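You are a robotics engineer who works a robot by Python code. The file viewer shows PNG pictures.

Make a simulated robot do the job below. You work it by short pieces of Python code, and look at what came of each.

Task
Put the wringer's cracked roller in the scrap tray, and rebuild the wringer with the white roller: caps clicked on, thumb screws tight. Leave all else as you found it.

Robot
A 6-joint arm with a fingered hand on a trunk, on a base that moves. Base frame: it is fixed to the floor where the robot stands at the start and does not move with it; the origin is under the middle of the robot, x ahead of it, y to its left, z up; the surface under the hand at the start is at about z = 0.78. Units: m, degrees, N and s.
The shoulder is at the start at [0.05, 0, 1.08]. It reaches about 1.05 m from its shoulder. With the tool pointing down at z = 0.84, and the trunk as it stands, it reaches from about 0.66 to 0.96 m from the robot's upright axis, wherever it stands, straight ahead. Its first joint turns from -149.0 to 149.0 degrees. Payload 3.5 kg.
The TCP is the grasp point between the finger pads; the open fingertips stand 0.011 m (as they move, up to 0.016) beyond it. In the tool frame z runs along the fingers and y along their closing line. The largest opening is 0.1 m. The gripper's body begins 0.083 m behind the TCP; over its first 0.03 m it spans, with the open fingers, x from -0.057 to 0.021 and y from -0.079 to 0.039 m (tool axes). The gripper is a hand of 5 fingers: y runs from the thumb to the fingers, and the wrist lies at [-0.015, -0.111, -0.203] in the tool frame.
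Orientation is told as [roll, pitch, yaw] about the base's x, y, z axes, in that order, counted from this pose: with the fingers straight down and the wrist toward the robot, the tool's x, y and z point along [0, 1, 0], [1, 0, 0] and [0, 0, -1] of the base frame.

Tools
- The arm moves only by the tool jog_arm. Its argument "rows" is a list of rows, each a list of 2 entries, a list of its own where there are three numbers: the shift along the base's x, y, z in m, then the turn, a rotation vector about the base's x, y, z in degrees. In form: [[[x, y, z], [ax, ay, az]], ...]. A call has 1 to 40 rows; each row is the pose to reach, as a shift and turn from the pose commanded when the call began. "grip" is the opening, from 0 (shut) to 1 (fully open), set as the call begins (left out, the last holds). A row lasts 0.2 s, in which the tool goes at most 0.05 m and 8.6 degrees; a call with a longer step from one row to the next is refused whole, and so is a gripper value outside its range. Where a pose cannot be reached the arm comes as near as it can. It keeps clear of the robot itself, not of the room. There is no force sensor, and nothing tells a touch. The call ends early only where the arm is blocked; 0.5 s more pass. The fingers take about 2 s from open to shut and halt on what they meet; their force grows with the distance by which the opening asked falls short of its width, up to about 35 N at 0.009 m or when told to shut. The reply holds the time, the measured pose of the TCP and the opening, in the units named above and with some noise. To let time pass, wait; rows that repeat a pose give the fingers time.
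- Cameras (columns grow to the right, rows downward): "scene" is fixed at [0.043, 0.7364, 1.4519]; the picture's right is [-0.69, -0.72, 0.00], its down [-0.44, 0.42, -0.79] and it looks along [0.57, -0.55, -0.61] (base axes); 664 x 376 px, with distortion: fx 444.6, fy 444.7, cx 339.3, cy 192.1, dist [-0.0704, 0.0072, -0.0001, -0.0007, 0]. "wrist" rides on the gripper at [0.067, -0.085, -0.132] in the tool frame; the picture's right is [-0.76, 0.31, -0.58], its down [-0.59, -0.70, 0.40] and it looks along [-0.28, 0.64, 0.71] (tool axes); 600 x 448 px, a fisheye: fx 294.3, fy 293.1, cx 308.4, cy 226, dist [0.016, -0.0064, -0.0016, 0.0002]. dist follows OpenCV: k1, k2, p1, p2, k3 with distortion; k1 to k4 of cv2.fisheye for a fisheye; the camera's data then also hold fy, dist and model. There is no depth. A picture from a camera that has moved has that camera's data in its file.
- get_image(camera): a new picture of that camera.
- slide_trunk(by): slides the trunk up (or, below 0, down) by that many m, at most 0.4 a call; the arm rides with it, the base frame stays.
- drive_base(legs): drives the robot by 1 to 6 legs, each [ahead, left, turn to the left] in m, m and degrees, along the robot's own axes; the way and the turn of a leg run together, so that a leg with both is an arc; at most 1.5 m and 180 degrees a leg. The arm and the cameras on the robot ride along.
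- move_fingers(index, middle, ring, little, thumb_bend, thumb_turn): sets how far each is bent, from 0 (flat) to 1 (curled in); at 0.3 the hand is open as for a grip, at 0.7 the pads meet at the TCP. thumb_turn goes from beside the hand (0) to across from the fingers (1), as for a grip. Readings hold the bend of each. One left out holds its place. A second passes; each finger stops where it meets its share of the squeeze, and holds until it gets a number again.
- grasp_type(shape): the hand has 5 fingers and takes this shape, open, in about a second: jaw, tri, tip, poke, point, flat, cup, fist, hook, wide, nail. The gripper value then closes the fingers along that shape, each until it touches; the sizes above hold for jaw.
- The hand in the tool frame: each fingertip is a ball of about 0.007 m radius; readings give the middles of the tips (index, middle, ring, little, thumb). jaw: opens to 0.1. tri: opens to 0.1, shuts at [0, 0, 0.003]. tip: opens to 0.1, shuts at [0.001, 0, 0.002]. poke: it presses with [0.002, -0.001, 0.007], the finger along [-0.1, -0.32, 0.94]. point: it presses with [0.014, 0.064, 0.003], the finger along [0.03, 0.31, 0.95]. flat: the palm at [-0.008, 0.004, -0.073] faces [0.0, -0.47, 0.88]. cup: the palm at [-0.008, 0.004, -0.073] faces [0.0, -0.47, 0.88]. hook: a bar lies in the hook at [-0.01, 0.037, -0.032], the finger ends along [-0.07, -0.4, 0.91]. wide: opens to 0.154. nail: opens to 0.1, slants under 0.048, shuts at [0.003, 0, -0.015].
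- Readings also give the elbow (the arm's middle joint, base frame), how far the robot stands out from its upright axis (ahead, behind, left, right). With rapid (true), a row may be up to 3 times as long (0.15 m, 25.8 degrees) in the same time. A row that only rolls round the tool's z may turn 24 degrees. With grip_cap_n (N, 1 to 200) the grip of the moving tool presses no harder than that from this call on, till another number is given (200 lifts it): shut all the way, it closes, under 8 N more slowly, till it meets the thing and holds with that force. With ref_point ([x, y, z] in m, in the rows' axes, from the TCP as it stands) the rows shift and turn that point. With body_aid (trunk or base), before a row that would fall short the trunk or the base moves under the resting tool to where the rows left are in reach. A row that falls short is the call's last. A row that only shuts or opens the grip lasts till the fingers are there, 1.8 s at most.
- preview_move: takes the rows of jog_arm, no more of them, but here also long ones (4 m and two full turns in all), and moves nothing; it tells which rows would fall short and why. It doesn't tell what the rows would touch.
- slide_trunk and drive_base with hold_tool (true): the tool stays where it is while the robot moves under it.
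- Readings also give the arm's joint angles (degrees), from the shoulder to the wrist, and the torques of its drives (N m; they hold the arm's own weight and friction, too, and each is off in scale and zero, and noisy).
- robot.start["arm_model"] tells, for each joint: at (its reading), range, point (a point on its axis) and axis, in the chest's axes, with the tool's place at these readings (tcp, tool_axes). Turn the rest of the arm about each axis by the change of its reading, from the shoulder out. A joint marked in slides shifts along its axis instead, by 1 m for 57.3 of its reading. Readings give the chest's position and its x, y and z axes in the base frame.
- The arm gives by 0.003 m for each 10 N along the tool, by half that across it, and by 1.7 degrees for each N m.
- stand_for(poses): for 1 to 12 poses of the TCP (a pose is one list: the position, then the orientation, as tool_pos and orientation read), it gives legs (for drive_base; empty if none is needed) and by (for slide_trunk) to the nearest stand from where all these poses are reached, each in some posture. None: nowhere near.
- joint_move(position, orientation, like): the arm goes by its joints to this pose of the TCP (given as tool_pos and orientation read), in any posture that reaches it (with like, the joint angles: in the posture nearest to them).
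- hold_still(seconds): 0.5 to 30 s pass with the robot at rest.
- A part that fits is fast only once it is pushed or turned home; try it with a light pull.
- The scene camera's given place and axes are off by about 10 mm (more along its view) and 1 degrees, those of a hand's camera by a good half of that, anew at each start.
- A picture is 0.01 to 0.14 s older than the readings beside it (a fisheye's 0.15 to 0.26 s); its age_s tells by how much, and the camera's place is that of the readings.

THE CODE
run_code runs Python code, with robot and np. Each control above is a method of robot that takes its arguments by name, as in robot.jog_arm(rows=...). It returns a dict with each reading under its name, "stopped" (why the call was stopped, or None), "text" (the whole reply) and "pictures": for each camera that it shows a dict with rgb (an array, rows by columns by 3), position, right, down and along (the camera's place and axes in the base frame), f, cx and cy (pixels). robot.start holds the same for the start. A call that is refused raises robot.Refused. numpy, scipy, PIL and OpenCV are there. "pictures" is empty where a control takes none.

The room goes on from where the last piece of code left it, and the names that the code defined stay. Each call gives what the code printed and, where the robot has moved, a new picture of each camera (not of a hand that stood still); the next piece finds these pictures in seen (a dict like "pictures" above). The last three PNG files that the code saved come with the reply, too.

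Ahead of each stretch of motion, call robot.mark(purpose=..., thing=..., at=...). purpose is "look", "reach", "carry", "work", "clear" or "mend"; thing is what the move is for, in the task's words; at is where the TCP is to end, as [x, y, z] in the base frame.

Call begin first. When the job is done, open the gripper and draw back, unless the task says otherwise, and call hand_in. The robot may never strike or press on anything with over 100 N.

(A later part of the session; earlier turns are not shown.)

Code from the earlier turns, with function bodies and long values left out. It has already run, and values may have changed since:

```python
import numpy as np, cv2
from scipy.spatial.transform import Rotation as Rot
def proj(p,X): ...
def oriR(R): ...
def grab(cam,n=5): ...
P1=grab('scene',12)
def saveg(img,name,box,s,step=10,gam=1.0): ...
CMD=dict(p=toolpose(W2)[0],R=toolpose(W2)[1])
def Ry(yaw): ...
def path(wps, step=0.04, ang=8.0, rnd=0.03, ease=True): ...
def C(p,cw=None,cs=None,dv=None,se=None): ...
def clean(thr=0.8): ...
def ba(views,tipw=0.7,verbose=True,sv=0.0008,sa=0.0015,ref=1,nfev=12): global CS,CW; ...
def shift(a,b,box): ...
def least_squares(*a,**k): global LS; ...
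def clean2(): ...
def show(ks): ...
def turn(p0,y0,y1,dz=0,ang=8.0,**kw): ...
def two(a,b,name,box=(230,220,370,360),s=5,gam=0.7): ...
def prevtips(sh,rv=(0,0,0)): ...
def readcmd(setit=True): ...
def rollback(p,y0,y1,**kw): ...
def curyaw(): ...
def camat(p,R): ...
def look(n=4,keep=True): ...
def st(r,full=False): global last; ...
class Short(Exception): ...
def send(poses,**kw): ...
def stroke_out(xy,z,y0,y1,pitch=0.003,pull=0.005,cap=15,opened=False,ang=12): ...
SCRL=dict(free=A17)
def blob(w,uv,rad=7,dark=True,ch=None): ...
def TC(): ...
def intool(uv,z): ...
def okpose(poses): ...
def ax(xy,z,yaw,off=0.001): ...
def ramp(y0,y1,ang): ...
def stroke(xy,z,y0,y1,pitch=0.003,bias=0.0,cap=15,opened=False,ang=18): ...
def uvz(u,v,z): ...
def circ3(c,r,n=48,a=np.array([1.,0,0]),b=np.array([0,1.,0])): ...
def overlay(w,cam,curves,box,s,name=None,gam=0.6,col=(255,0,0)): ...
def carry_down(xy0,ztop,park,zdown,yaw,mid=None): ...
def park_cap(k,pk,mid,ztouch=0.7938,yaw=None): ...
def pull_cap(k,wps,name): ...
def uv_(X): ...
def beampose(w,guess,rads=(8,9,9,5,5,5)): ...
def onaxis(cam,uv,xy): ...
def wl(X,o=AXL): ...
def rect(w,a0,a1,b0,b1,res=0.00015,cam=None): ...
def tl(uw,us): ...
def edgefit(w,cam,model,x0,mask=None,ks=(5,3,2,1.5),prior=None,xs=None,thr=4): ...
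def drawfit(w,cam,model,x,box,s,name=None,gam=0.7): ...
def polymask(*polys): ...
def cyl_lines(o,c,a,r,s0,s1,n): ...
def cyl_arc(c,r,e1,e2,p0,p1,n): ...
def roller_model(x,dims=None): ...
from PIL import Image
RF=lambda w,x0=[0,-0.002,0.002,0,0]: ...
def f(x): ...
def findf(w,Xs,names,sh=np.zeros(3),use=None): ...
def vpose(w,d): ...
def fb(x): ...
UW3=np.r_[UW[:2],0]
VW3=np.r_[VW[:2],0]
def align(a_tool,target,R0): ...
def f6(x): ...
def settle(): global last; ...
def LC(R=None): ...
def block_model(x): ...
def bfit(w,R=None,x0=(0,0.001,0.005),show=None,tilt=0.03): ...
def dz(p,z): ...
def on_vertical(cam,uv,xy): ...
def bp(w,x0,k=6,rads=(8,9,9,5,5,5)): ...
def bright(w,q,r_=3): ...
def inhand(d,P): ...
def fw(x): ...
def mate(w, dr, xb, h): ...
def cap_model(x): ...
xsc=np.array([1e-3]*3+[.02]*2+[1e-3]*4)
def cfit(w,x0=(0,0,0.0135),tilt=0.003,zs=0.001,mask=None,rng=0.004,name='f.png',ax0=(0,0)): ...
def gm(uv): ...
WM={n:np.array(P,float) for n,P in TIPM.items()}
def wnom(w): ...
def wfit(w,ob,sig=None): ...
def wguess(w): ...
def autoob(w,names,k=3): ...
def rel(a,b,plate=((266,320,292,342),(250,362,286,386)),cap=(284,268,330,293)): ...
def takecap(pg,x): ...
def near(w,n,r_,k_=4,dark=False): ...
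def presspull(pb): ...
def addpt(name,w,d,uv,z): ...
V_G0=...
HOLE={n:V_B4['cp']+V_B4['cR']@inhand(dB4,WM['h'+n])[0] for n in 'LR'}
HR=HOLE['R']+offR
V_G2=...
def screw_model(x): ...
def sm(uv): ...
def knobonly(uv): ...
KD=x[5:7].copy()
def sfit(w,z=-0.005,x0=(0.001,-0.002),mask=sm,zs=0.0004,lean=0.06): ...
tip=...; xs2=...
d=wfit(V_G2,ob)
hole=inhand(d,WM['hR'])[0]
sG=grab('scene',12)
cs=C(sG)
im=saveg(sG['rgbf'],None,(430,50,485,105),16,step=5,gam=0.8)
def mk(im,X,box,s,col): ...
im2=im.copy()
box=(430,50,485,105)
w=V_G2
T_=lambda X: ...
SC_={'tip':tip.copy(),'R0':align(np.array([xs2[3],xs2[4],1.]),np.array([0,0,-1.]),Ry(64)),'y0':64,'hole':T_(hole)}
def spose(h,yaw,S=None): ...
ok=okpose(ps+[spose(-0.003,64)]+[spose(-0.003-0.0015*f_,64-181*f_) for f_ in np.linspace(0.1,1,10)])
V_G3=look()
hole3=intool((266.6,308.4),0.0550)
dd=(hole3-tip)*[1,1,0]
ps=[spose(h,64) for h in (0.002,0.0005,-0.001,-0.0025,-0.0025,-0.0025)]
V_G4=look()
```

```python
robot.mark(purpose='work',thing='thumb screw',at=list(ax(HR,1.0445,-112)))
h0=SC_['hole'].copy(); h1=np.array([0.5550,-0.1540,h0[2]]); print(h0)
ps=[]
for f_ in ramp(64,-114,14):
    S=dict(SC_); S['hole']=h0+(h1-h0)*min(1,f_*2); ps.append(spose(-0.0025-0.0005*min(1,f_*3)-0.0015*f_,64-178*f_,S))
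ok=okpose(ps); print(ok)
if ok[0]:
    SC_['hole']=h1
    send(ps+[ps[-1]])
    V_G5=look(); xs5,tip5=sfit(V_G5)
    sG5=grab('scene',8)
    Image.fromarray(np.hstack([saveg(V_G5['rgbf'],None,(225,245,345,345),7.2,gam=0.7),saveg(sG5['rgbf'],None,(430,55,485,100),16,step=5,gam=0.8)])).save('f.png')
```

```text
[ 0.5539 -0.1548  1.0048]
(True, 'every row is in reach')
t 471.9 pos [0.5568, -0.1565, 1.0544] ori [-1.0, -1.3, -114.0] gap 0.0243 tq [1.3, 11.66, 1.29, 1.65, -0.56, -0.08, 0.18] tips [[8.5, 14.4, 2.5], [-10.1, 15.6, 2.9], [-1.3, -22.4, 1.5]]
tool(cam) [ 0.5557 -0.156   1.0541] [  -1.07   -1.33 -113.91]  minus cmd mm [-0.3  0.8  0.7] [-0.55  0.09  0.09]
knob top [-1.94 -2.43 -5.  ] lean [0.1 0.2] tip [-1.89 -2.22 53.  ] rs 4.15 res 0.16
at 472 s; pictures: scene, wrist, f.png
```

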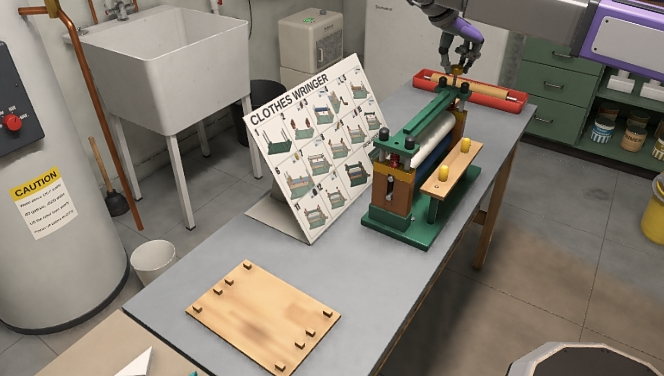

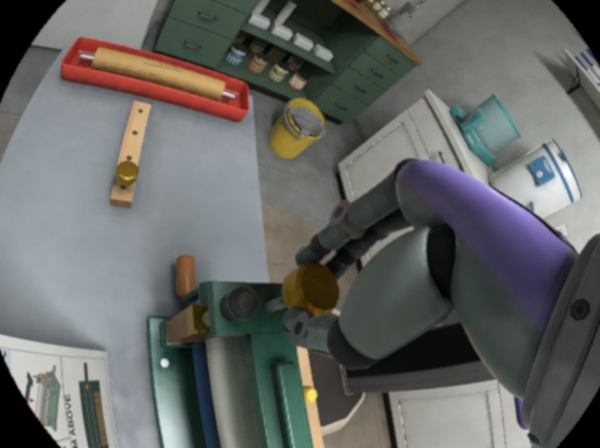

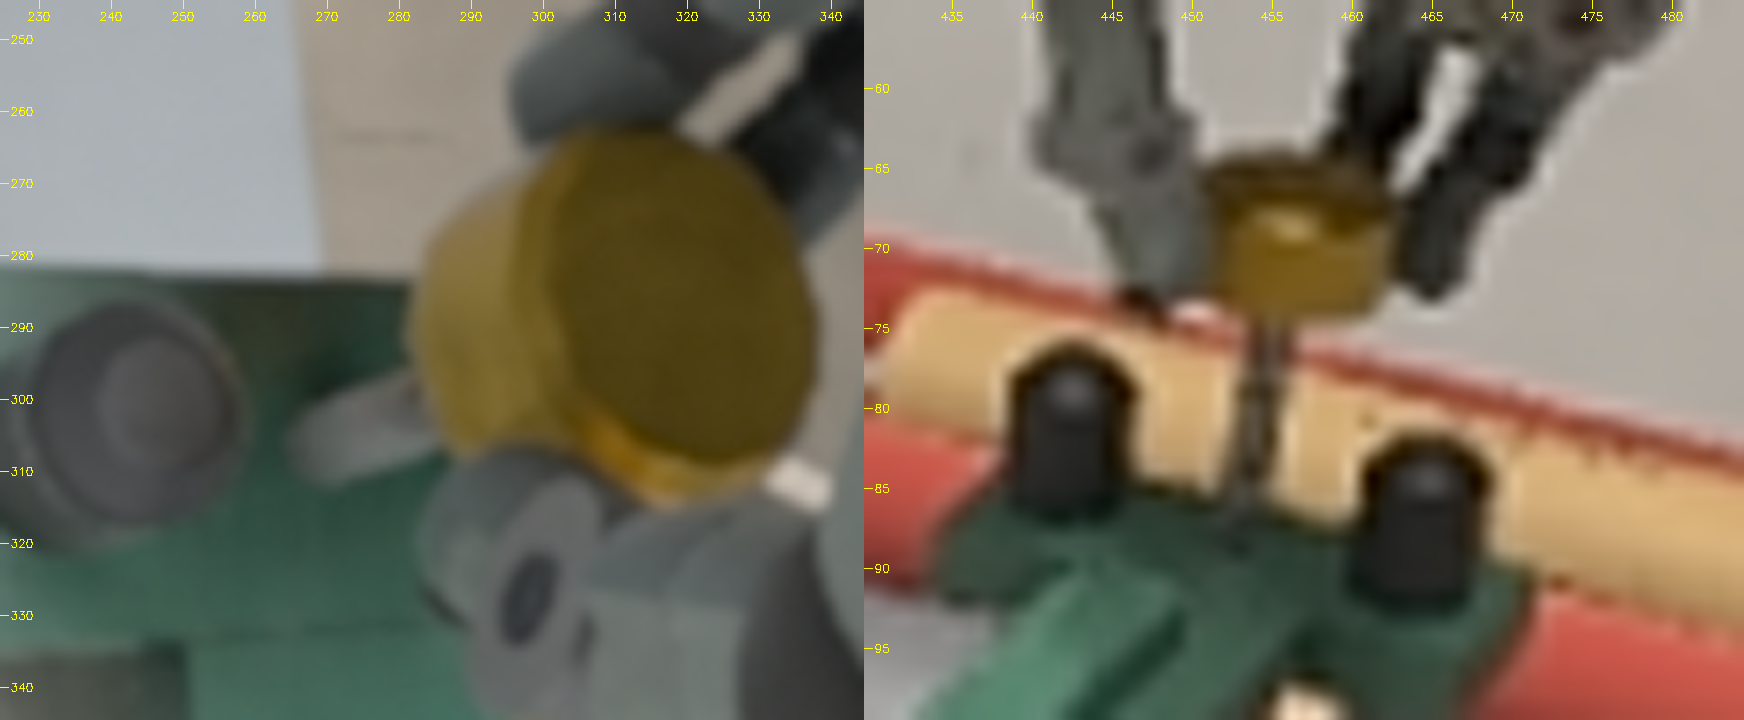

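```python
send([spose(h,-114) for h in (-0.003,-0.001,0.0,0.0,0.0)])
V_G6=look(); sG6=grab('scene',8)
print(shift(sG5,sG6,(448,62,466,77)), shift(V_G5,V_G6,(226,285,262,325)))
```

```text
t 472.9 pos [0.5572, -0.1568, 1.056] ori [-1.2, -1.3, -113.8] gap 0.0238 tq [1.66, 15.92, 0.76, 2.77, -1.36, -0.93, 0.29] tips [[9.0, 15.4, 3.8], [-8.7, 15.7, 2.9], [0.6, -23.6, 2.9]]
tool(cam) [ 0.5563 -0.1576  1.0548] [  -1.34   -1.38 -113.64]  minus cmd mm [ 0.3 -0.8 -3.1] [-0.48  0.36  0.35]
(array([ 0.04, -0.28], dtype=float32), 0.959) (array([-0.77,  3.68], dtype=float32), 0.897)
at 473 s; pictures: scene, wrist
```

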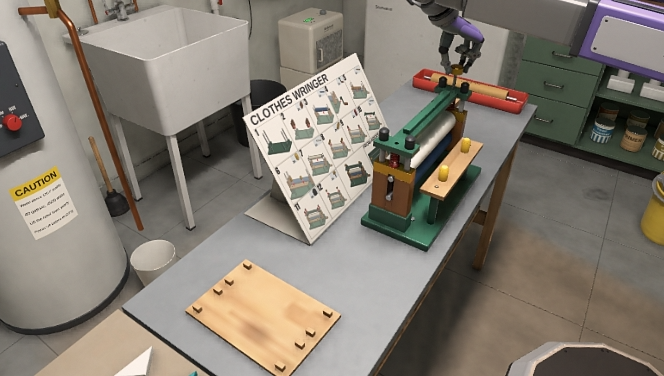

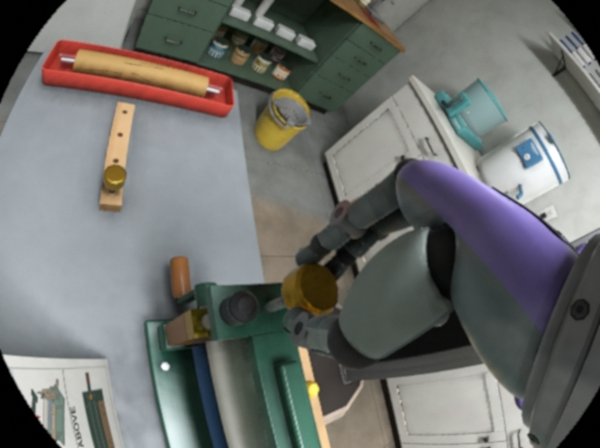

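```python
def ktop(s,x0,x1,y0,y1):
    # row of the knob's upper edge against the wall / its lower edge
    g=s['rgbf'][y0:y1,x0:x1].mean(1); yel=g[:,0]-g[:,2]; b=g[:,2]
    hi,lo=b[:2].mean(),b.min(); i=np.argmax(b<(hi+lo)/2); return y0+i-1+(b[i-1]-(hi+lo)/2)/(b[i-1]-b[i])
print('ref',ktop(P1,453,457,62,74),'now',ktop(sG6,453,457,58,70))
XR=np.array([0.5552,-0.1540]); z=1.055
test=[(ax(XR,z,y),Ry(y)) for y in np.linspace(-100,66,10)]+[(ax(XR,1.044,y),Ry(y)) for y in np.linspace(66,-114,11)]
ok=okpose(test); print(ok)
if ok[0]:
    for i in range(3):
        r=stroke(XR,z,66,-114,bias=-0.0005); z-=0.0015
        s=grab('scene',6); print(i,'knob top row',round(ktop(s,453,457,58,73),2),'J7',r['joint torques'][-1])
    Image.fromarray(saveg(s['rgbf'],None,(430,55,485,100),16,step=5,gam=0.8)).save('f.png')
```

```text
ref 68.3093051314354 now 63.719474613666534
(True, 'every row is in reach')
t 475.8 pos [0.5556, -0.1521, 1.0552] ori [0.0, -0.2, 66.4] gap 0.0452 tq [0.45, 11.27, 1.19, 3.4, 0.93, -0.12, 0.2] tips [[9.8, 28.8, 4.9], [-9.0, 29.8, 4.2], [-1.6, -29.8, 2.4]]
t 477.6 pos [0.5552, -0.1515, 1.0566] ori [0.2, -0.2, 66.2] gap 0.0268 tq [0.35, 11.56, 0.84, 2.95, 0.82, 0.17, 0.14] tips [[8.8, 18.6, 3.6], [-9.0, 18.2, 3.0], [-0.1, -22.0, 2.6]]
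t 480.2 pos [0.5564, -0.1537, 1.0534] ori [0.3, -0.4, -113.8] gap 0.0247 tq [1.01, 11.52, 1.21, -0.12, -0.21, -0.59, 0.17] tips [[8.8, 17.9, 3.7], [-9.0, 18.2, 3.0], [-0.3, -21.0, 2.8]]
0 knob top row 64.59 J7 0.17
t 484.0 pos [0.556, -0.1529, 1.0534] ori [0.0, -0.2, 66.1] gap 0.0444 tq [0.24, 11.48, 0.98, 2.3, 0.99, -0.13, 0.21] tips [[8.7, 28.6, 3.9], [-8.5, 29.6, 5.5], [0.5, -30.3, 2.1]]
t 485.4 pos [0.5559, -0.1525, 1.0529] ori [0.2, -0.2, 66.1] gap 0.0274 tq [0.45, 11.18, 0.56, 2.59, 0.96, 0.03, 0.09] tips [[8.8, 18.4, 4.0], [-8.9, 17.2, 4.3], [-0.2, -22.8, 2.7]]
t 488.6 pos [0.5557, -0.1543, 1.0515] ori [0.1, -0.4, -113.9] gap 0.024 tq [1.31, 10.87, 0.96, -0.81, -0.5, -0.93, 0.02] tips [[8.6, 17.3, 4.3], [-8.6, 18.7, 3.0], [-0.4, -20.4, 2.7]]
1 knob top row 64.92 J7 0.02
t 492.5 pos [0.5542, -0.1542, 1.0526] ori [-0.1, -0.2, 65.9] gap 0.0439 tq [1.19, 11.75, 0.46, 2.71, 0.92, -0.09, 0.08] tips [[9.8, 29.0, 3.9], [-9.5, 29.7, 3.8], [-1.2, -30.1, 2.8]]
t 494.2 pos [0.5561, -0.1526, 1.053] ori [0.1, -0.4, 65.8] gap 0.0219 tq [0.88, 11.42, 1.34, 1.96, 0.33, -0.09, 0.12] tips [[10.0, 17.4, 3.6], [-9.0, 17.3, 4.0], [0.1, -20.3, 3.0]]
t 496.9 pos [0.5541, -0.1558, 1.0504] ori [0.3, -0.4, -114.0] gap 0.0209 tq [-0.29, 11.15, 1.07, -2.9, 0.08, -1.06, 0.05] tips [[9.8, 16.1, 3.3], [-8.0, 18.1, 4.3], [1.1, -22.0, 3.2]]
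2 knob top row 65.63 J7 0.05
at 497 s; pictures: scene, wrist, f.png
```

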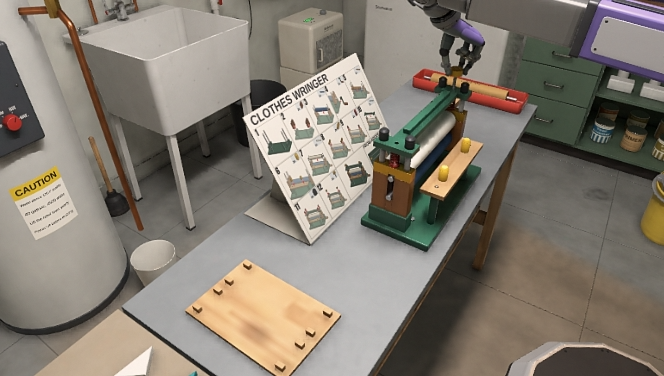

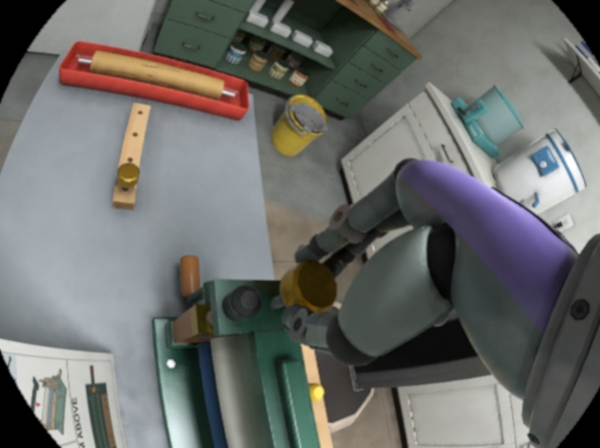

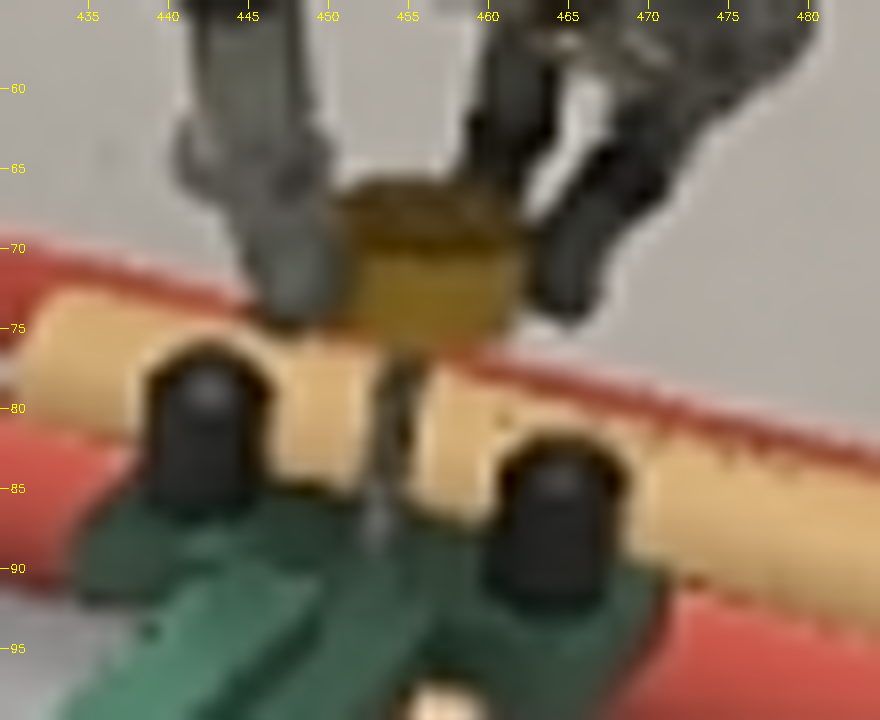

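```python
for i in range(3):
    r=stroke(XR,z,66,-114,bias=-0.0003); z-=0.0015
    s=grab('scene',6); print(i,'knob top row',round(ktop(s,453,457,58,73),2),'J7',r['joint torques'][-1])
Image.fromarray(np.hstack([saveg(q['rgbf'],None,(430,55,485,100),14,step=5,gam=0.8) for q in (P1,s)])).save('f.png'); print(z)
```

```text
t 501.2 pos [0.555, -0.1532, 1.0512] ori [0.1, -0.1, 65.8] gap 0.0419 tq [-0.32, 12.07, 1.14, 2.57, 0.98, -0.1, 0.23] tips [[8.7, 28.4, 4.7], [-8.6, 29.6, 4.5], [0.4, -30.0, 3.4]]
t 502.5 pos [0.555, -0.1528, 1.0511] ori [0.1, -0.1, 65.7] gap 0.0247 tq [0.58, 11.48, 1.15, 3.03, 0.78, 0.19, 0.07] tips [[10.2, 16.2, 3.7], [-8.9, 19.1, 3.2], [-0.1, -21.7, 2.7]]
t 505.3 pos [0.5553, -0.1542, 1.049] ori [0.5, -0.4, -114.6] gap 0.0231 tq [0.22, 11.24, 1.22, -5.54, -0.2, -1.99, 0.04] tips [[9.3, 16.8, 4.5], [-10.2, 17.4, 3.1], [2.3, -22.3, 2.8]]
0 knob top row 66.2 J7 0.04
t 509.1 pos [0.5569, -0.1538, 1.0479] ori [0.0, -0.2, 66.0] gap 0.043 tq [0.53, 11.29, 1.03, -1.28, 0.99, 0.03, 0.12] tips [[8.7, 29.9, 3.4], [-9.1, 29.1, 4.6], [0.8, -29.4, 3.4]]
t 510.6 pos [0.5555, -0.1524, 1.0495] ori [0.1, -0.2, 66.0] gap 0.0227 tq [1.09, 11.89, 0.69, 2.14, 0.59, 0.02, 0.09] tips [[9.6, 16.5, 4.1], [-8.8, 17.8, 4.2], [0.0, -22.1, 2.6]]
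t 513.3 pos [0.5555, -0.1552, 1.0482] ori [0.5, -0.3, -114.3] gap 0.021 tq [-0.68, 12.19, 0.94, 0.35, 0.12, -0.89, 0.03] tips [[9.9, 16.2, 4.2], [-9.5, 16.6, 2.6], [0.7, -21.8, 3.3]]
1 knob top row 66.61 J7 0.03
t 517.2 pos [0.5557, -0.153, 1.0473] ori [-0.2, -0.3, 66.0] gap 0.0444 tq [0.37, 11.88, 1.21, 0.81, 0.95, -0.09, 0.23] tips [[8.8, 29.0, 3.8], [-8.6, 28.9, 3.4], [1.3, -30.9, 3.0]]
t 518.5 pos [0.5559, -0.1528, 1.0472] ori [0.2, -0.4, 66.0] gap 0.0244 tq [0.39, 11.31, 1.5, 1.88, 1.01, 0.07, 0.23] tips [[8.3, 17.8, 3.7], [-9.2, 18.9, 4.0], [0.0, -22.4, 2.9]]
t 521.3 pos [0.5557, -0.1544, 1.0455] ori [0.2, -0.5, -114.3] gap 0.0229 tq [0.68, 12.04, 1.14, -4.93, -0.51, -2.04, 0.05] tips [[8.3, 17.8, 3.7], [-9.4, 18.0, 3.8], [0.4, -20.9, 3.5]]
2 knob top row 67.53 J7 0.05
1.0459999999999996
at 521 s; pictures: scene, wrist, f.png
```

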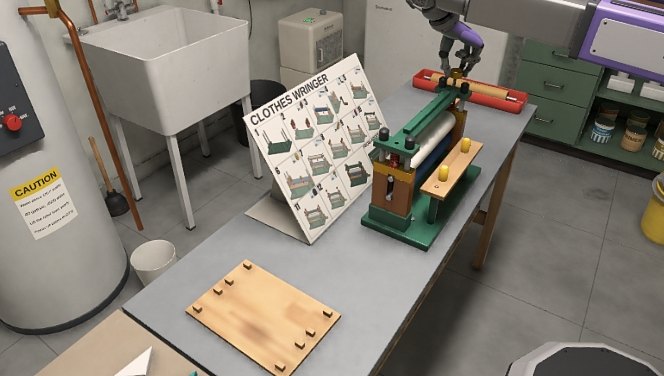

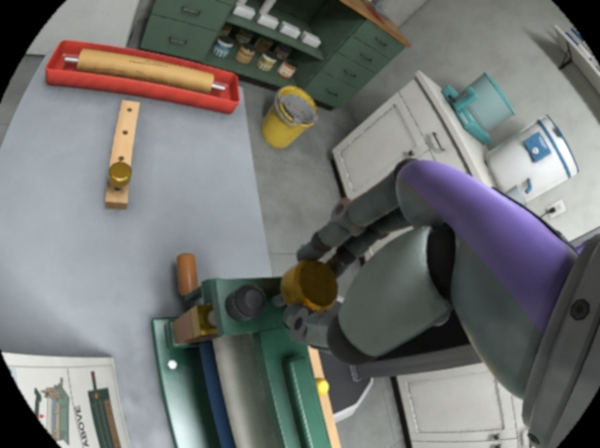

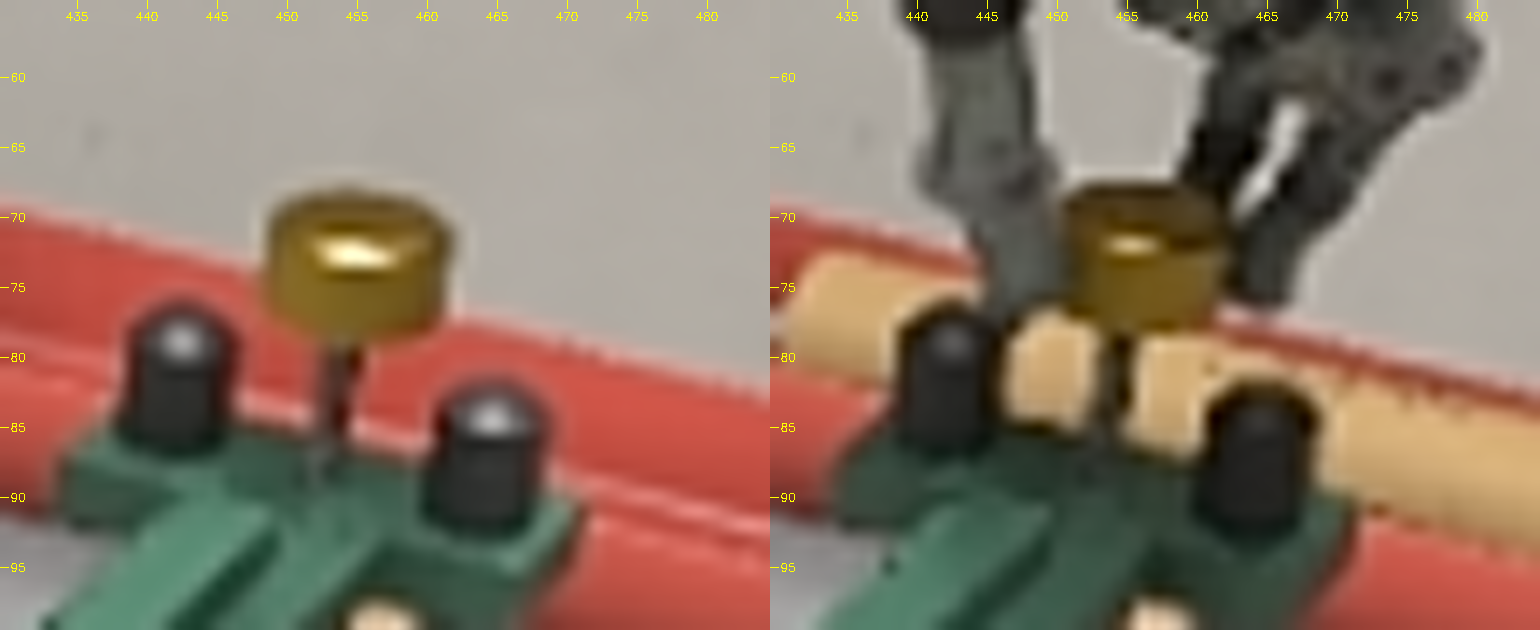

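```python
r=stroke(XR,z,66,-114,bias=-0.0002,cap=20,ang=15); z-=0.0015
s=grab('scene',8); print('knob top row',round(ktop(s,453,457,58,73),2),'J7',r['joint torques'][-1])
V_G7=look()
Image.fromarray(np.hstack([saveg(q['rgbf'],None,(430,55,485,100),14,step=5,gam=0.8) for q in (P1,s)])).save('f.png'); print(z)
```

```text
t 525.2 pos [0.5559, -0.153, 1.0446] ori [0.0, -0.3, 65.9] gap 0.0443 tq [0.47, 11.47, 1.12, 1.97, 1.01, -0.04, 0.21] tips [[8.8, 29.7, 4.0], [-8.5, 28.4, 3.9], [-0.6, -30.0, 3.2]]
t 527.0 pos [0.5562, -0.1527, 1.0443] ori [0.1, -0.4, 65.9] gap 0.0258 tq [0.55, 11.85, 0.85, 1.37, 0.74, -0.1, 0.27] tips [[9.8, 17.5, 3.0], [-9.0, 17.6, 4.5], [-0.4, -22.3, 2.0]]
t 530.1 pos [0.5564, -0.1548, 1.0444] ori [0.1, -0.1, -114.2] gap 0.0214 tq [-1.32, 12.31, 0.84, -2.09, -0.16, -1.51, 0.11] tips [[10.3, 16.7, 3.4], [-7.3, 18.3, 5.3], [-1.6, -21.0, 2.0]]
knob top row 67.98 J7 0.11
tool(cam) [ 0.5544 -0.155   1.0453] [  -0.06   -0.32 -113.99]  minus cmd mm [-0.4 -0.1  1. ] [-0.27  0.18  0.01]
1.0444999999999995
at 530 s; pictures: scene, wrist, f.png
```

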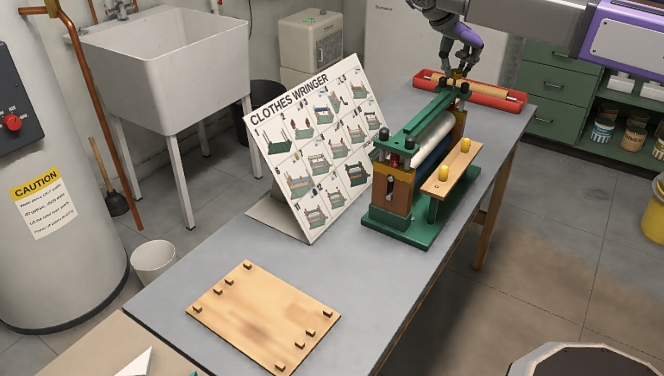

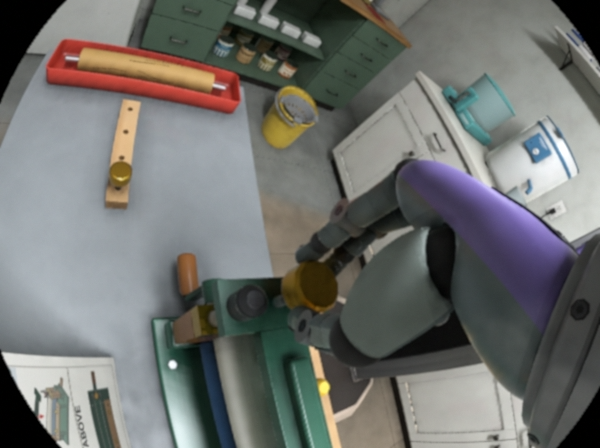

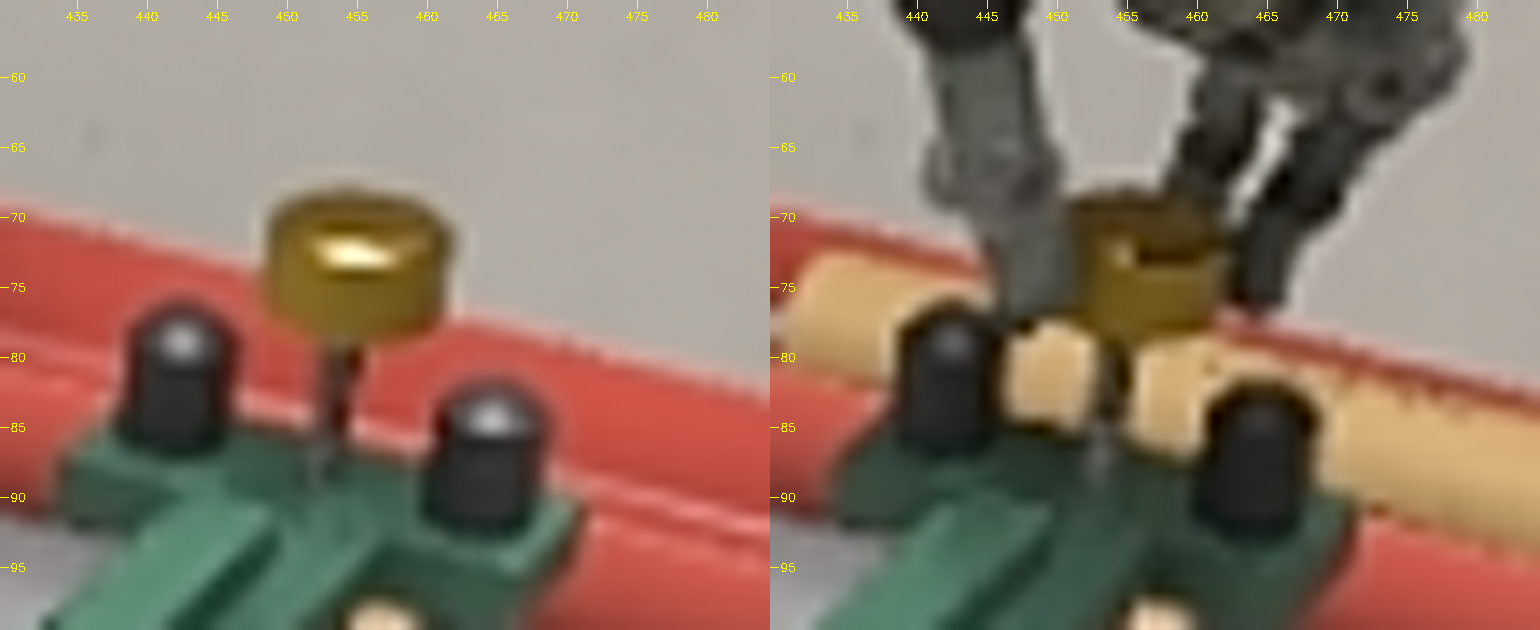

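```python
def tighten(xy,z,y0,ymin,step=24,cap=22):
    yc=curyaw()
    send([(ax(xy,z,yc),CMD['R'])]*2+[(ax(xy,z,yc+(y0-yc)*x),Ry(yc+(y0-yc)*x)) for x in ramp(yc,y0,22)],grip=0.44)
    r=send([(CMD['p'],CMD['R'])],grip=0.0,grip_cap_n=cap)
    log=[(y0,r['joint torques'][-1],r['orientation'][2]-y0,look())]; y=y0
    while y-step>=ymin:
        ys=[y-step*f_ for f_ in (0.4,0.8,1.0)]; y-=step; z-=0.0001
        r=send([(ax(xy,z,q),Ry(q)) for q in ys]); log.append((y,r['joint torques'][-1],r['orientation'][2]-y,look()))
        if log[-1][1]<-0.15: break
    return log
tl=tighten(XR,1.0447,30,-114)
print([(a,b,round(c,1)) for a,b,c,w in tl])
Image.fromarray(np.hstack([saveg(w['rgbf'],None,(270,250,345,325),3.4,gam=0.6) for a,b,c,w in tl])).save('f.png')
s=grab('scene',8); print('knob top row',round(ktop(s,453,457,58,73),2))
```

```text
t 533.7 pos [0.5554, -0.1541, 1.046] ori [0.0, -0.2, 30.2] gap 0.0441 tq [0.34, 10.52, 1.15, 1.87, 0.7, 0.39, 0.23] tips [[8.8, 28.7, 4.0], [-8.1, 28.7, 4.8], [-0.5, -31.8, 2.4]]
t 535.0 pos [0.557, -0.1546, 1.0442] ori [0.3, -0.2, 30.1] gap 0.0253 tq [1.07, 10.6, 0.66, 1.32, 0.78, 0.3, 0.13] tips [[8.5, 18.0, 4.5], [-8.4, 17.7, 3.4], [-0.1, -21.7, 2.5]]
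tool(cam) [ 0.5565 -0.153   1.0452] [ 0.14 -0.31 30.18]  minus cmd mm [0.5 0.5 0.5] [ 0.27 -0.2   0.18]
t 536.1 pos [0.5556, -0.1535, 1.0439] ori [0.2, -0.3, 6.5] gap 0.0209 tq [2.33, 10.47, 1.57, 2.36, -0.32, 0.76, 0.21] tips [[9.9, 17.3, 3.5], [-8.4, 17.7, 3.4], [-5.1, -19.9, 1.8]]
tool(cam) [ 0.5571 -0.1526  1.0438] [ 0.22 -0.45  6.59]  minus cmd mm [ 0.9  1.3 -0.8] [ 0.27 -0.43  0.59]
t 537.2 pos [0.5566, -0.1559, 1.046] ori [0.3, -0.4, -17.5] gap 0.0191 tq [-0.98, 10.79, 1.59, 2.94, 0.38, 0.64, 0.42] tips [[8.5, 18.4, 4.4], [-9.0, 15.4, 3.2], [-3.8, -20.4, 1.7]]
tool(cam) [ 0.5571 -0.1562  1.0451] [  0.18  -0.25 -17.41]  minus cmd mm [ 0.9 -1.9  0.6] [ 0.1  -0.3   0.59]
t 538.2 pos [0.5515, -0.1603, 1.0437] ori [0.2, -0.6, -41.7] gap 0.016 tq [-5.81, 12.89, 1.42, 18.02, 1.44, 3.07, 0.81] tips [[8.5, 18.4, 4.4], [-9.1, 8.9, 1.3], [-4.0, -17.2, 0.6]]
tool(cam) [ 0.5531 -0.16    1.0444] [  0.29  -0.47 -41.63]  minus cmd mm [-2.9 -5.4 -0. ] [-0.1  -0.54  0.37]
t 539.4 pos [0.5517, -0.1581, 1.0445] ori [0.0, -0.4, -66.1] gap 0.0116 tq [-4.15, 13.14, 0.87, 18.28, 0.67, 2.83, 0.36] tips [[9.4, 15.3, 4.3], [-8.8, 6.8, 1.3], [-11.2, -12.8, 0.3]]
tool(cam) [ 0.552  -0.1581  1.0433] [  0.11  -0.52 -66.  ]  minus cmd mm [-3.6 -3.2 -1. ] [-0.43 -0.31 -0.  ]
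t 540.5 pos [0.5513, -0.1572, 1.0448] ori [0.1, -0.8, -90.2] gap 0.005 tq [-3.2, 14.15, 0.43, 17.18, 0.73, 2.38, 0.29] tips [[9.9, 12.2, 2.2], [-9.5, 7.2, 1.9], [-14.2, -4.6, -1.8]]
tool(cam) [ 0.5515 -0.1599  1.0434] [  0.09  -0.83 -90.24]  minus cmd mm [-3.7 -4.9 -0.8] [-0.83 -0.09 -0.24]
t 541.5 pos [0.5511, -0.1609, 1.0444] ori [0.3, -0.5, -113.9] gap 0.0036 tq [-5.38, 14.86, 0.68, 18.43, 1.22, 1.84, -0.01] tips [[3.7, 8.9, 1.9], [-11.2, 6.3, 5.1], [-15.5, 0.8, -3.8]]
tool(cam) [ 0.5504 -0.1606  1.0451] [   0.19   -0.55 -113.87]  minus cmd mm [-4.4 -5.6  1. ] [-0.58  0.05  0.14]
[(30, 0.13, 0.1), (6, 0.21, 0.5), (-18, 0.42, 0.5), (-42, 0.81, 0.3), (-66, 0.36, -0.1), (-90, 0.29, -0.2), (-114, -0.01, 0.1)]
knob top row 70.56
at 542 s; pictures: scene, wrist, f.png
```

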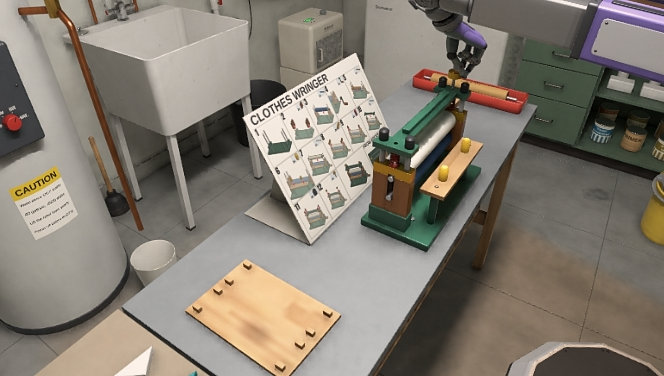

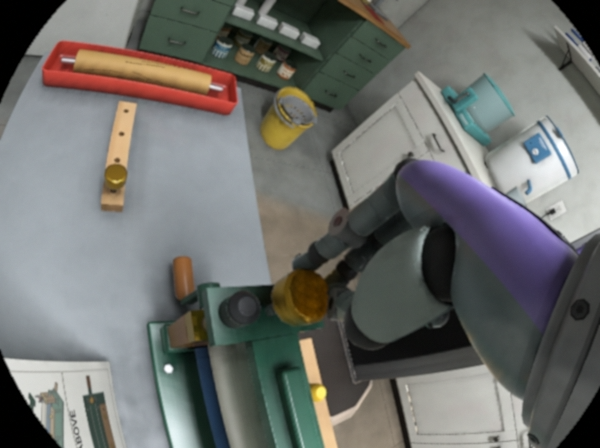

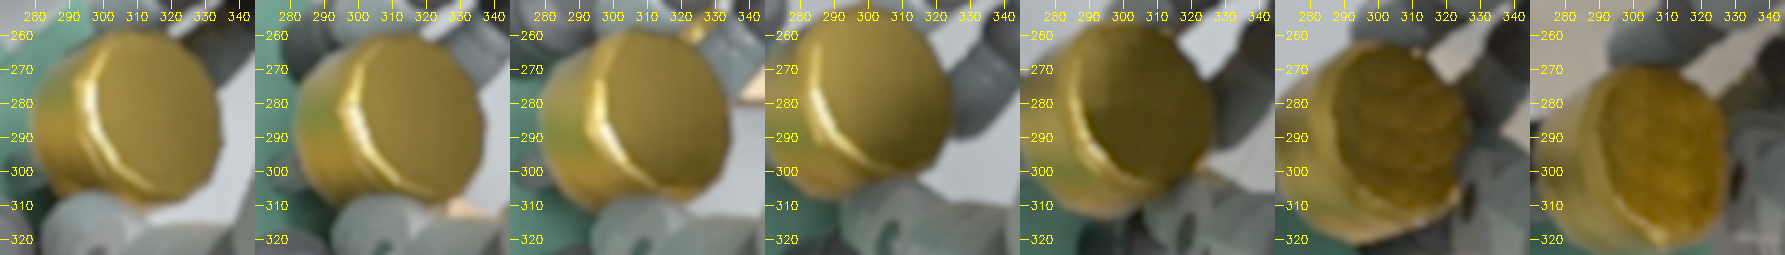

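```python
robot.mark(purpose='clear',thing='thumb screw',at=[0.552,-0.159,1.075])
pa=CMD['p']+np.array([-0.0040,-0.0050,0])
send([(pa,CMD['R'])]*4+[(pa+[0,0,h],CMD['R']) for h in (0.003,0.009,0.017,0.025,0.028)],grip=0.44)
V_G8=look(); s=grab('scene',10); print('knob top row',round(ktop(s,453,457,62,74),2))
Image.fromarray(np.hstack([saveg(q['rgbf'],None,(430,55,485,100),14,step=5,gam=0.8) for q in (P1,s)])).save('f.png')
```

```text
t 543.6 pos [0.5517, -0.1602, 1.0715] ori [0.0, -0.2, -113.9] gap 0.0466 tq [-0.08, 12.06, 0.89, 3.19, -0.43, -0.57, 0.22] tips [[9.1, 28.8, 4.0], [-9.3, 29.3, 3.9], [1.2, -29.8, 3.1]]
tool(cam) [ 0.5497 -0.1594  1.0712] [  -0.04   -0.27 -113.81]  minus cmd mm [-1.1  0.5 -0.9] [-0.23  0.14  0.19]
knob top row 68.26
at 544 s; pictures: scene, wrist, f.png
```

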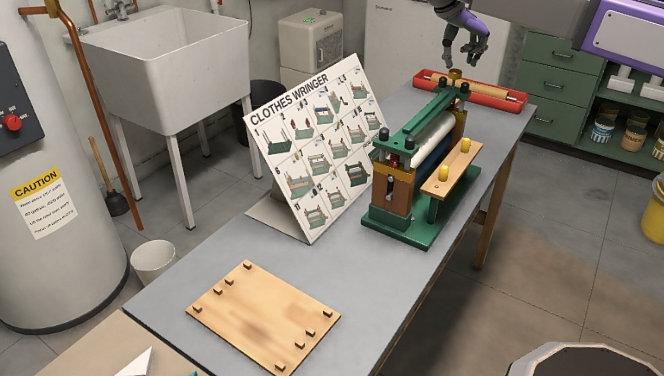

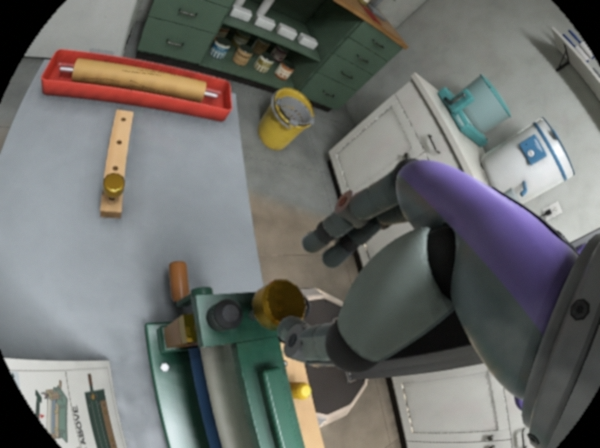

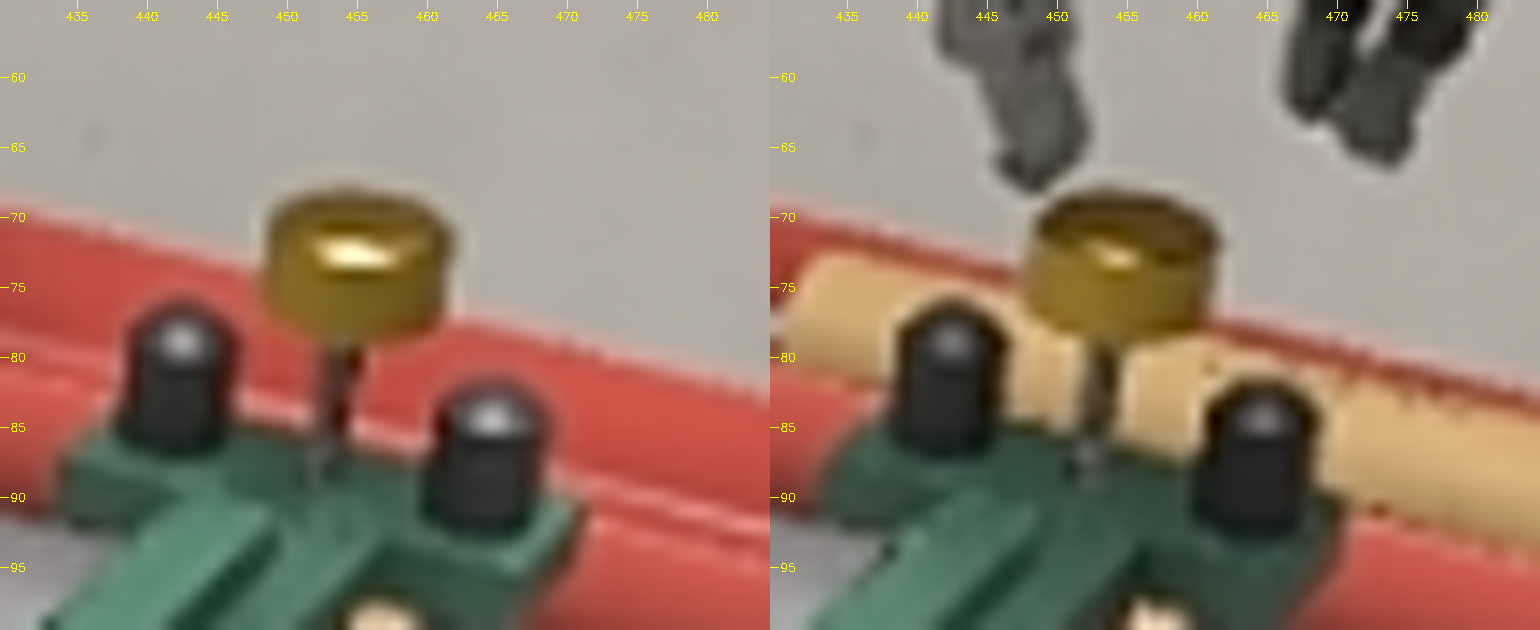

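```python
pg=dz(SCRL['park'][0],0.8378)+0.0003*UW3+0.0003*VW3
x=edgefit(V_G0,TC(),screw_model,np.r_[intool((241,237),-0.005)[:2],-0.005,0,0,KD,0.0035,0.058],lambda uv:(uv[:,1]<268)|(uv[:,0]>232),ks=(5,3,2,1.5),xs=xsc,prior=[.004,.004,.0005,.01,.01,.0001,.0001,.0001,.0001],thr=2)
kc=V_G0['cp']+V_G0['cR']@x[:3]; print(kc,pg)
pg=dz(kc,0.8383)+0.0015*UW3+0.0005*VW3
robot.mark(purpose='reach',thing='thumb screw',at=list(pg))
wps=[(uvz(0.545,-0.37,1.07),-55,0.04),(dz(pg,0.97)+0.01*VW3,5,0.042),(pg+[0,0,0.06],13.6,0.042),(pg,13.6,0.02)]
ps=path(wps,ang=8,rnd=0.05); print([uv_(p).tolist() for p,R in ps]); ok=okpose(ps); print(ok)
if ok[0] and np.linalg.norm(pg-SCRL['park'][0])<0.005:
    send(ps+[ps[-1]]*2)
    V_H0=look()
    x=edgefit(V_H0,TC(),screw_model,np.r_[0,-0.002,-0.005,0,0,KD,0.0035,0.058],knobonly,ks=(5,3,2,1.5),xs=xsc,prior=[.004,.004,.0005,.01,.01,.0001,.0001,.0001,.0001],thr=2); print(np.round(x[:3]*1000,2)); xH0=x
    drawfit(V_H0,TC(),screw_model,x,(250,250,345,325),7,'f.png')
```

```text
[ 0.7025 -0.3271  0.8435] [ 0.7029 -0.3254  0.8378]
[[0.5009, -0.2906, 1.072], [0.5072, -0.3019, 1.0717], [0.5134, -0.3132, 1.0714], [0.5197, -0.3245, 1.0711], [0.526, -0.3358, 1.0708], [0.5321, -0.3467, 1.0695], [0.5381, -0.3572, 1.067], [0.5439, -0.3674, 1.0633], [0.5527, -0.3824, 1.0553], [0.5611, -0.3965, 1.0442], [0.5693, -0.4099, 1.0311], [0.5775, -0.4233, 1.0181], [0.5856, -0.4367, 1.005], [0.5938, -0.4501, 0.9919], [0.6009, -0.4621, 0.9779], [0.6063, -0.4729, 0.9559], [0.6074, -0.48, 0.9162], [0.6074, -0.4823, 0.8873], [0.6074, -0.4826, 0.8677], [0.6074, -0.4826, 0.8481], [0.6074, -0.4826, 0.8383]]
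(True, 'every row is in reach')
t 548.5 pos [0.7036, -0.3258, 0.8367] ori [0.2, -0.2, 13.4] gap 0.0466 tq [0.39, 13.88, 0.87, -9.35, 0.51, 0.45, 0.15] tips [[9.1, 28.8, 4.0], [-9.3, 29.3, 3.9], [1.2, -29.8, 3.1]]
tool(cam) [ 0.7033 -0.3264  0.8363] [ 0.22 -0.22 13.56]  minus cmd mm [-0.5 -0.2 -2. ] [ 0.27 -0.16 -0.04]
[-0.96 -0.5  -7.25]
at 548 s; pictures: scene, wrist, f.png
```

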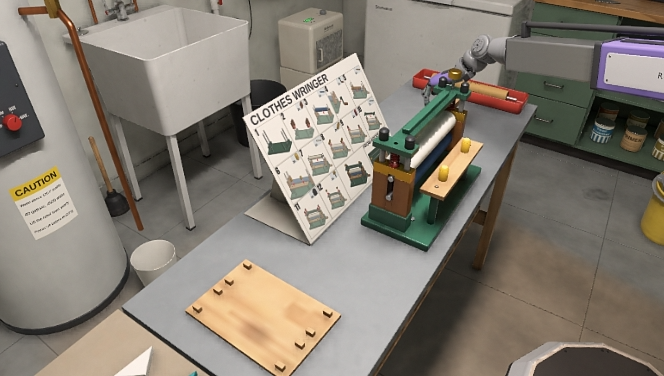

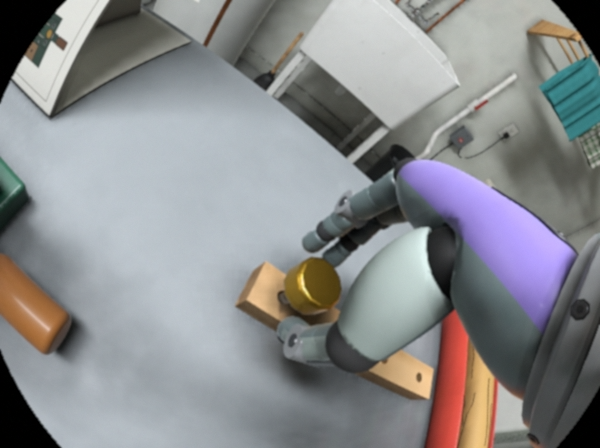

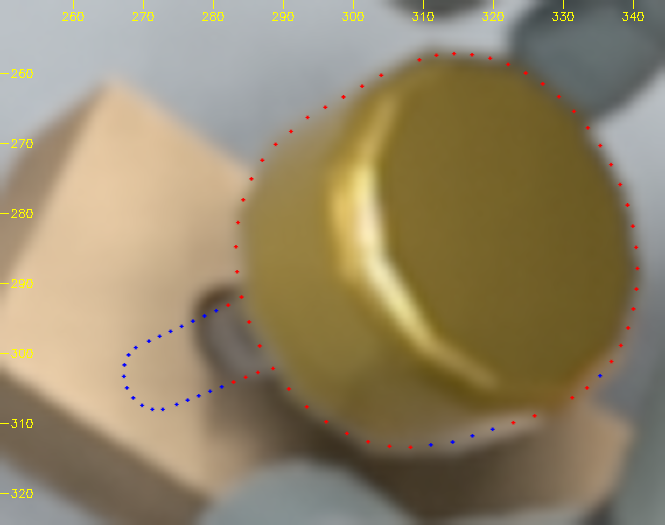

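```python
pg=pg+CMD['R']@np.array([-0.0005,0.0010,-0.0023])
send([(pg,CMD['R'])]*2,grip=0.0,grip_cap_n=15)
send([(pg,CMD['R'])],grip=0.0)
V_H1=look(); xH1=edgefit(V_H1,TC(),screw_model,np.r_[0,-0.002,-0.005,0,0,KD,0.0035,0.058],lambda uv:knobonly(uv)&sm(uv),ks=(5,3,2,1.5),xs=xsc,prior=[.004,.004,.002,.01,.01,.0001,.0001,.0001,.0001],thr=2); print(np.round(xH1[:3]*1000,2))
HL=HOLE['L']+np.array([0.0008,-0.0002,0]); YL=92
hov=ax(HL,1.070,YL,0.002)
robot.mark(purpose='carry',thing='thumb screw',at=list(dz(hov,1.056)))
wps=[(pg+[0,0,0.035],13.6,0.012),(pg+[0,0,0.07],13.6,0.03),(uvz(0.585,-0.38,1.06),20,0.042),(uvz(0.572,-0.2,1.095),40,0.045),(hov-0.03*VW3+0.004*UW3+[0,0,0.018],84,0.035),(hov,YL,0.015)]
ps=path(wps,rnd=0.04); print([uv_(p).tolist() for p,R in ps]); ok=okpose(ps); print(ok)
if ok[0]:
    send(ps+[ps[-1]]*2)
    V_H2=look(); print(wguess(V_H2)); xs2,tip=sfit(V_H2,z=xH1[2])
    Image.fromarray(np.hstack([saveg(V_H2['rgbf'],None,(225,250,355,325),6,gam=0.7),sfit.im])).save('f.png')
```

```text
t 549.3 pos [0.7035, -0.3276, 0.8393] ori [0.2, -0.2, 13.4] gap 0.0264 tq [0.29, 14.02, 0.16, -9.54, 0.53, 0.29, 0.14] tips [[8.9, 16.1, 4.5], [-8.8, 16.9, 3.4], [0.5, -26.8, 3.0]]
t 550.1 pos [0.7034, -0.3275, 0.8391] ori [0.3, -0.2, 13.4] gap 0.0216 tq [-0.07, 14.91, 0.74, -8.99, 0.46, 0.41, 0.14] tips [[9.2, 15.5, 3.7], [-9.0, 14.9, 4.1], [-0.9, -24.2, 3.3]]
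tool(cam) [ 0.7057 -0.326   0.8386] [ 0.27 -0.11 13.49]  minus cmd mm [ 0.7  0.5 -2. ] [ 0.29 -0.04 -0.11]
[-0.89 -2.19 -3.86]
[[0.6084, -0.4831, 0.8465], [0.6084, -0.4831, 0.8583], [0.6084, -0.4831, 0.8701], [0.6084, -0.4831, 0.8912], [0.6066, -0.4751, 0.9221], [0.6013, -0.4519, 0.9558], [0.596, -0.4287, 0.9895], [0.5908, -0.4054, 1.0232], [0.586, -0.3788, 1.0517], [0.5822, -0.3408, 1.0676], [0.579, -0.2975, 1.076], [0.5759, -0.2542, 1.0845], [0.5716, -0.2111, 1.0917], [0.564, -0.1756, 1.0938], [0.554, -0.1427, 1.0929], [0.5437, -0.11, 1.0917], [0.5334, -0.0772, 1.0905], [0.5231, -0.0444, 1.0893], [0.5132, -0.0119, 1.087], [0.5103, 0.0031, 1.0812], [0.5087, 0.0157, 1.0738], [0.5079, 0.022, 1.07]]
(True, 'every row is in reach')
t 555.3 pos [0.4875, 0.1421, 1.0709] ori [-0.1, -0.2, 91.9] gap 0.0199 tq [0.21, 12.93, 0.68, 3.75, 0.95, 0.04, 0.2] tips [[9.8, 13.9, 3.4], [-7.9, 14.0, 4.0], [0.4, -25.7, 3.5]]
tool(cam) [0.4885 0.1418 1.0711] [-0.26 -0.19 91.92]  minus cmd mm [-0.   0.9  1.1] [ 0.2  -0.25 -0.08]
{'LB': [299.5, 316.7], 'LF': [233.0, 290.3], 'RB': [237.2, 639.7], 'RF': [165.2, 639.2], 'bsL': [130.3, 342.5], 'bsR': [89.8, 522.1], 'ykL': [120.4, 375.3], 'ykR': [91.5, 510.5], 'hL': [258.8, 307.3], 'hR': [195.4, 632.1], 'cRF': [140.7, 616.2], 'nRF': [173.4, 619.8]}
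knob top [-1.03 -3.07 -3.85] lean [-0.3  1. ] tip [-1.38 -2.03 54.14] rs 3.78 res 0.19
at 555 s; pictures: scene, wrist, f.png
```

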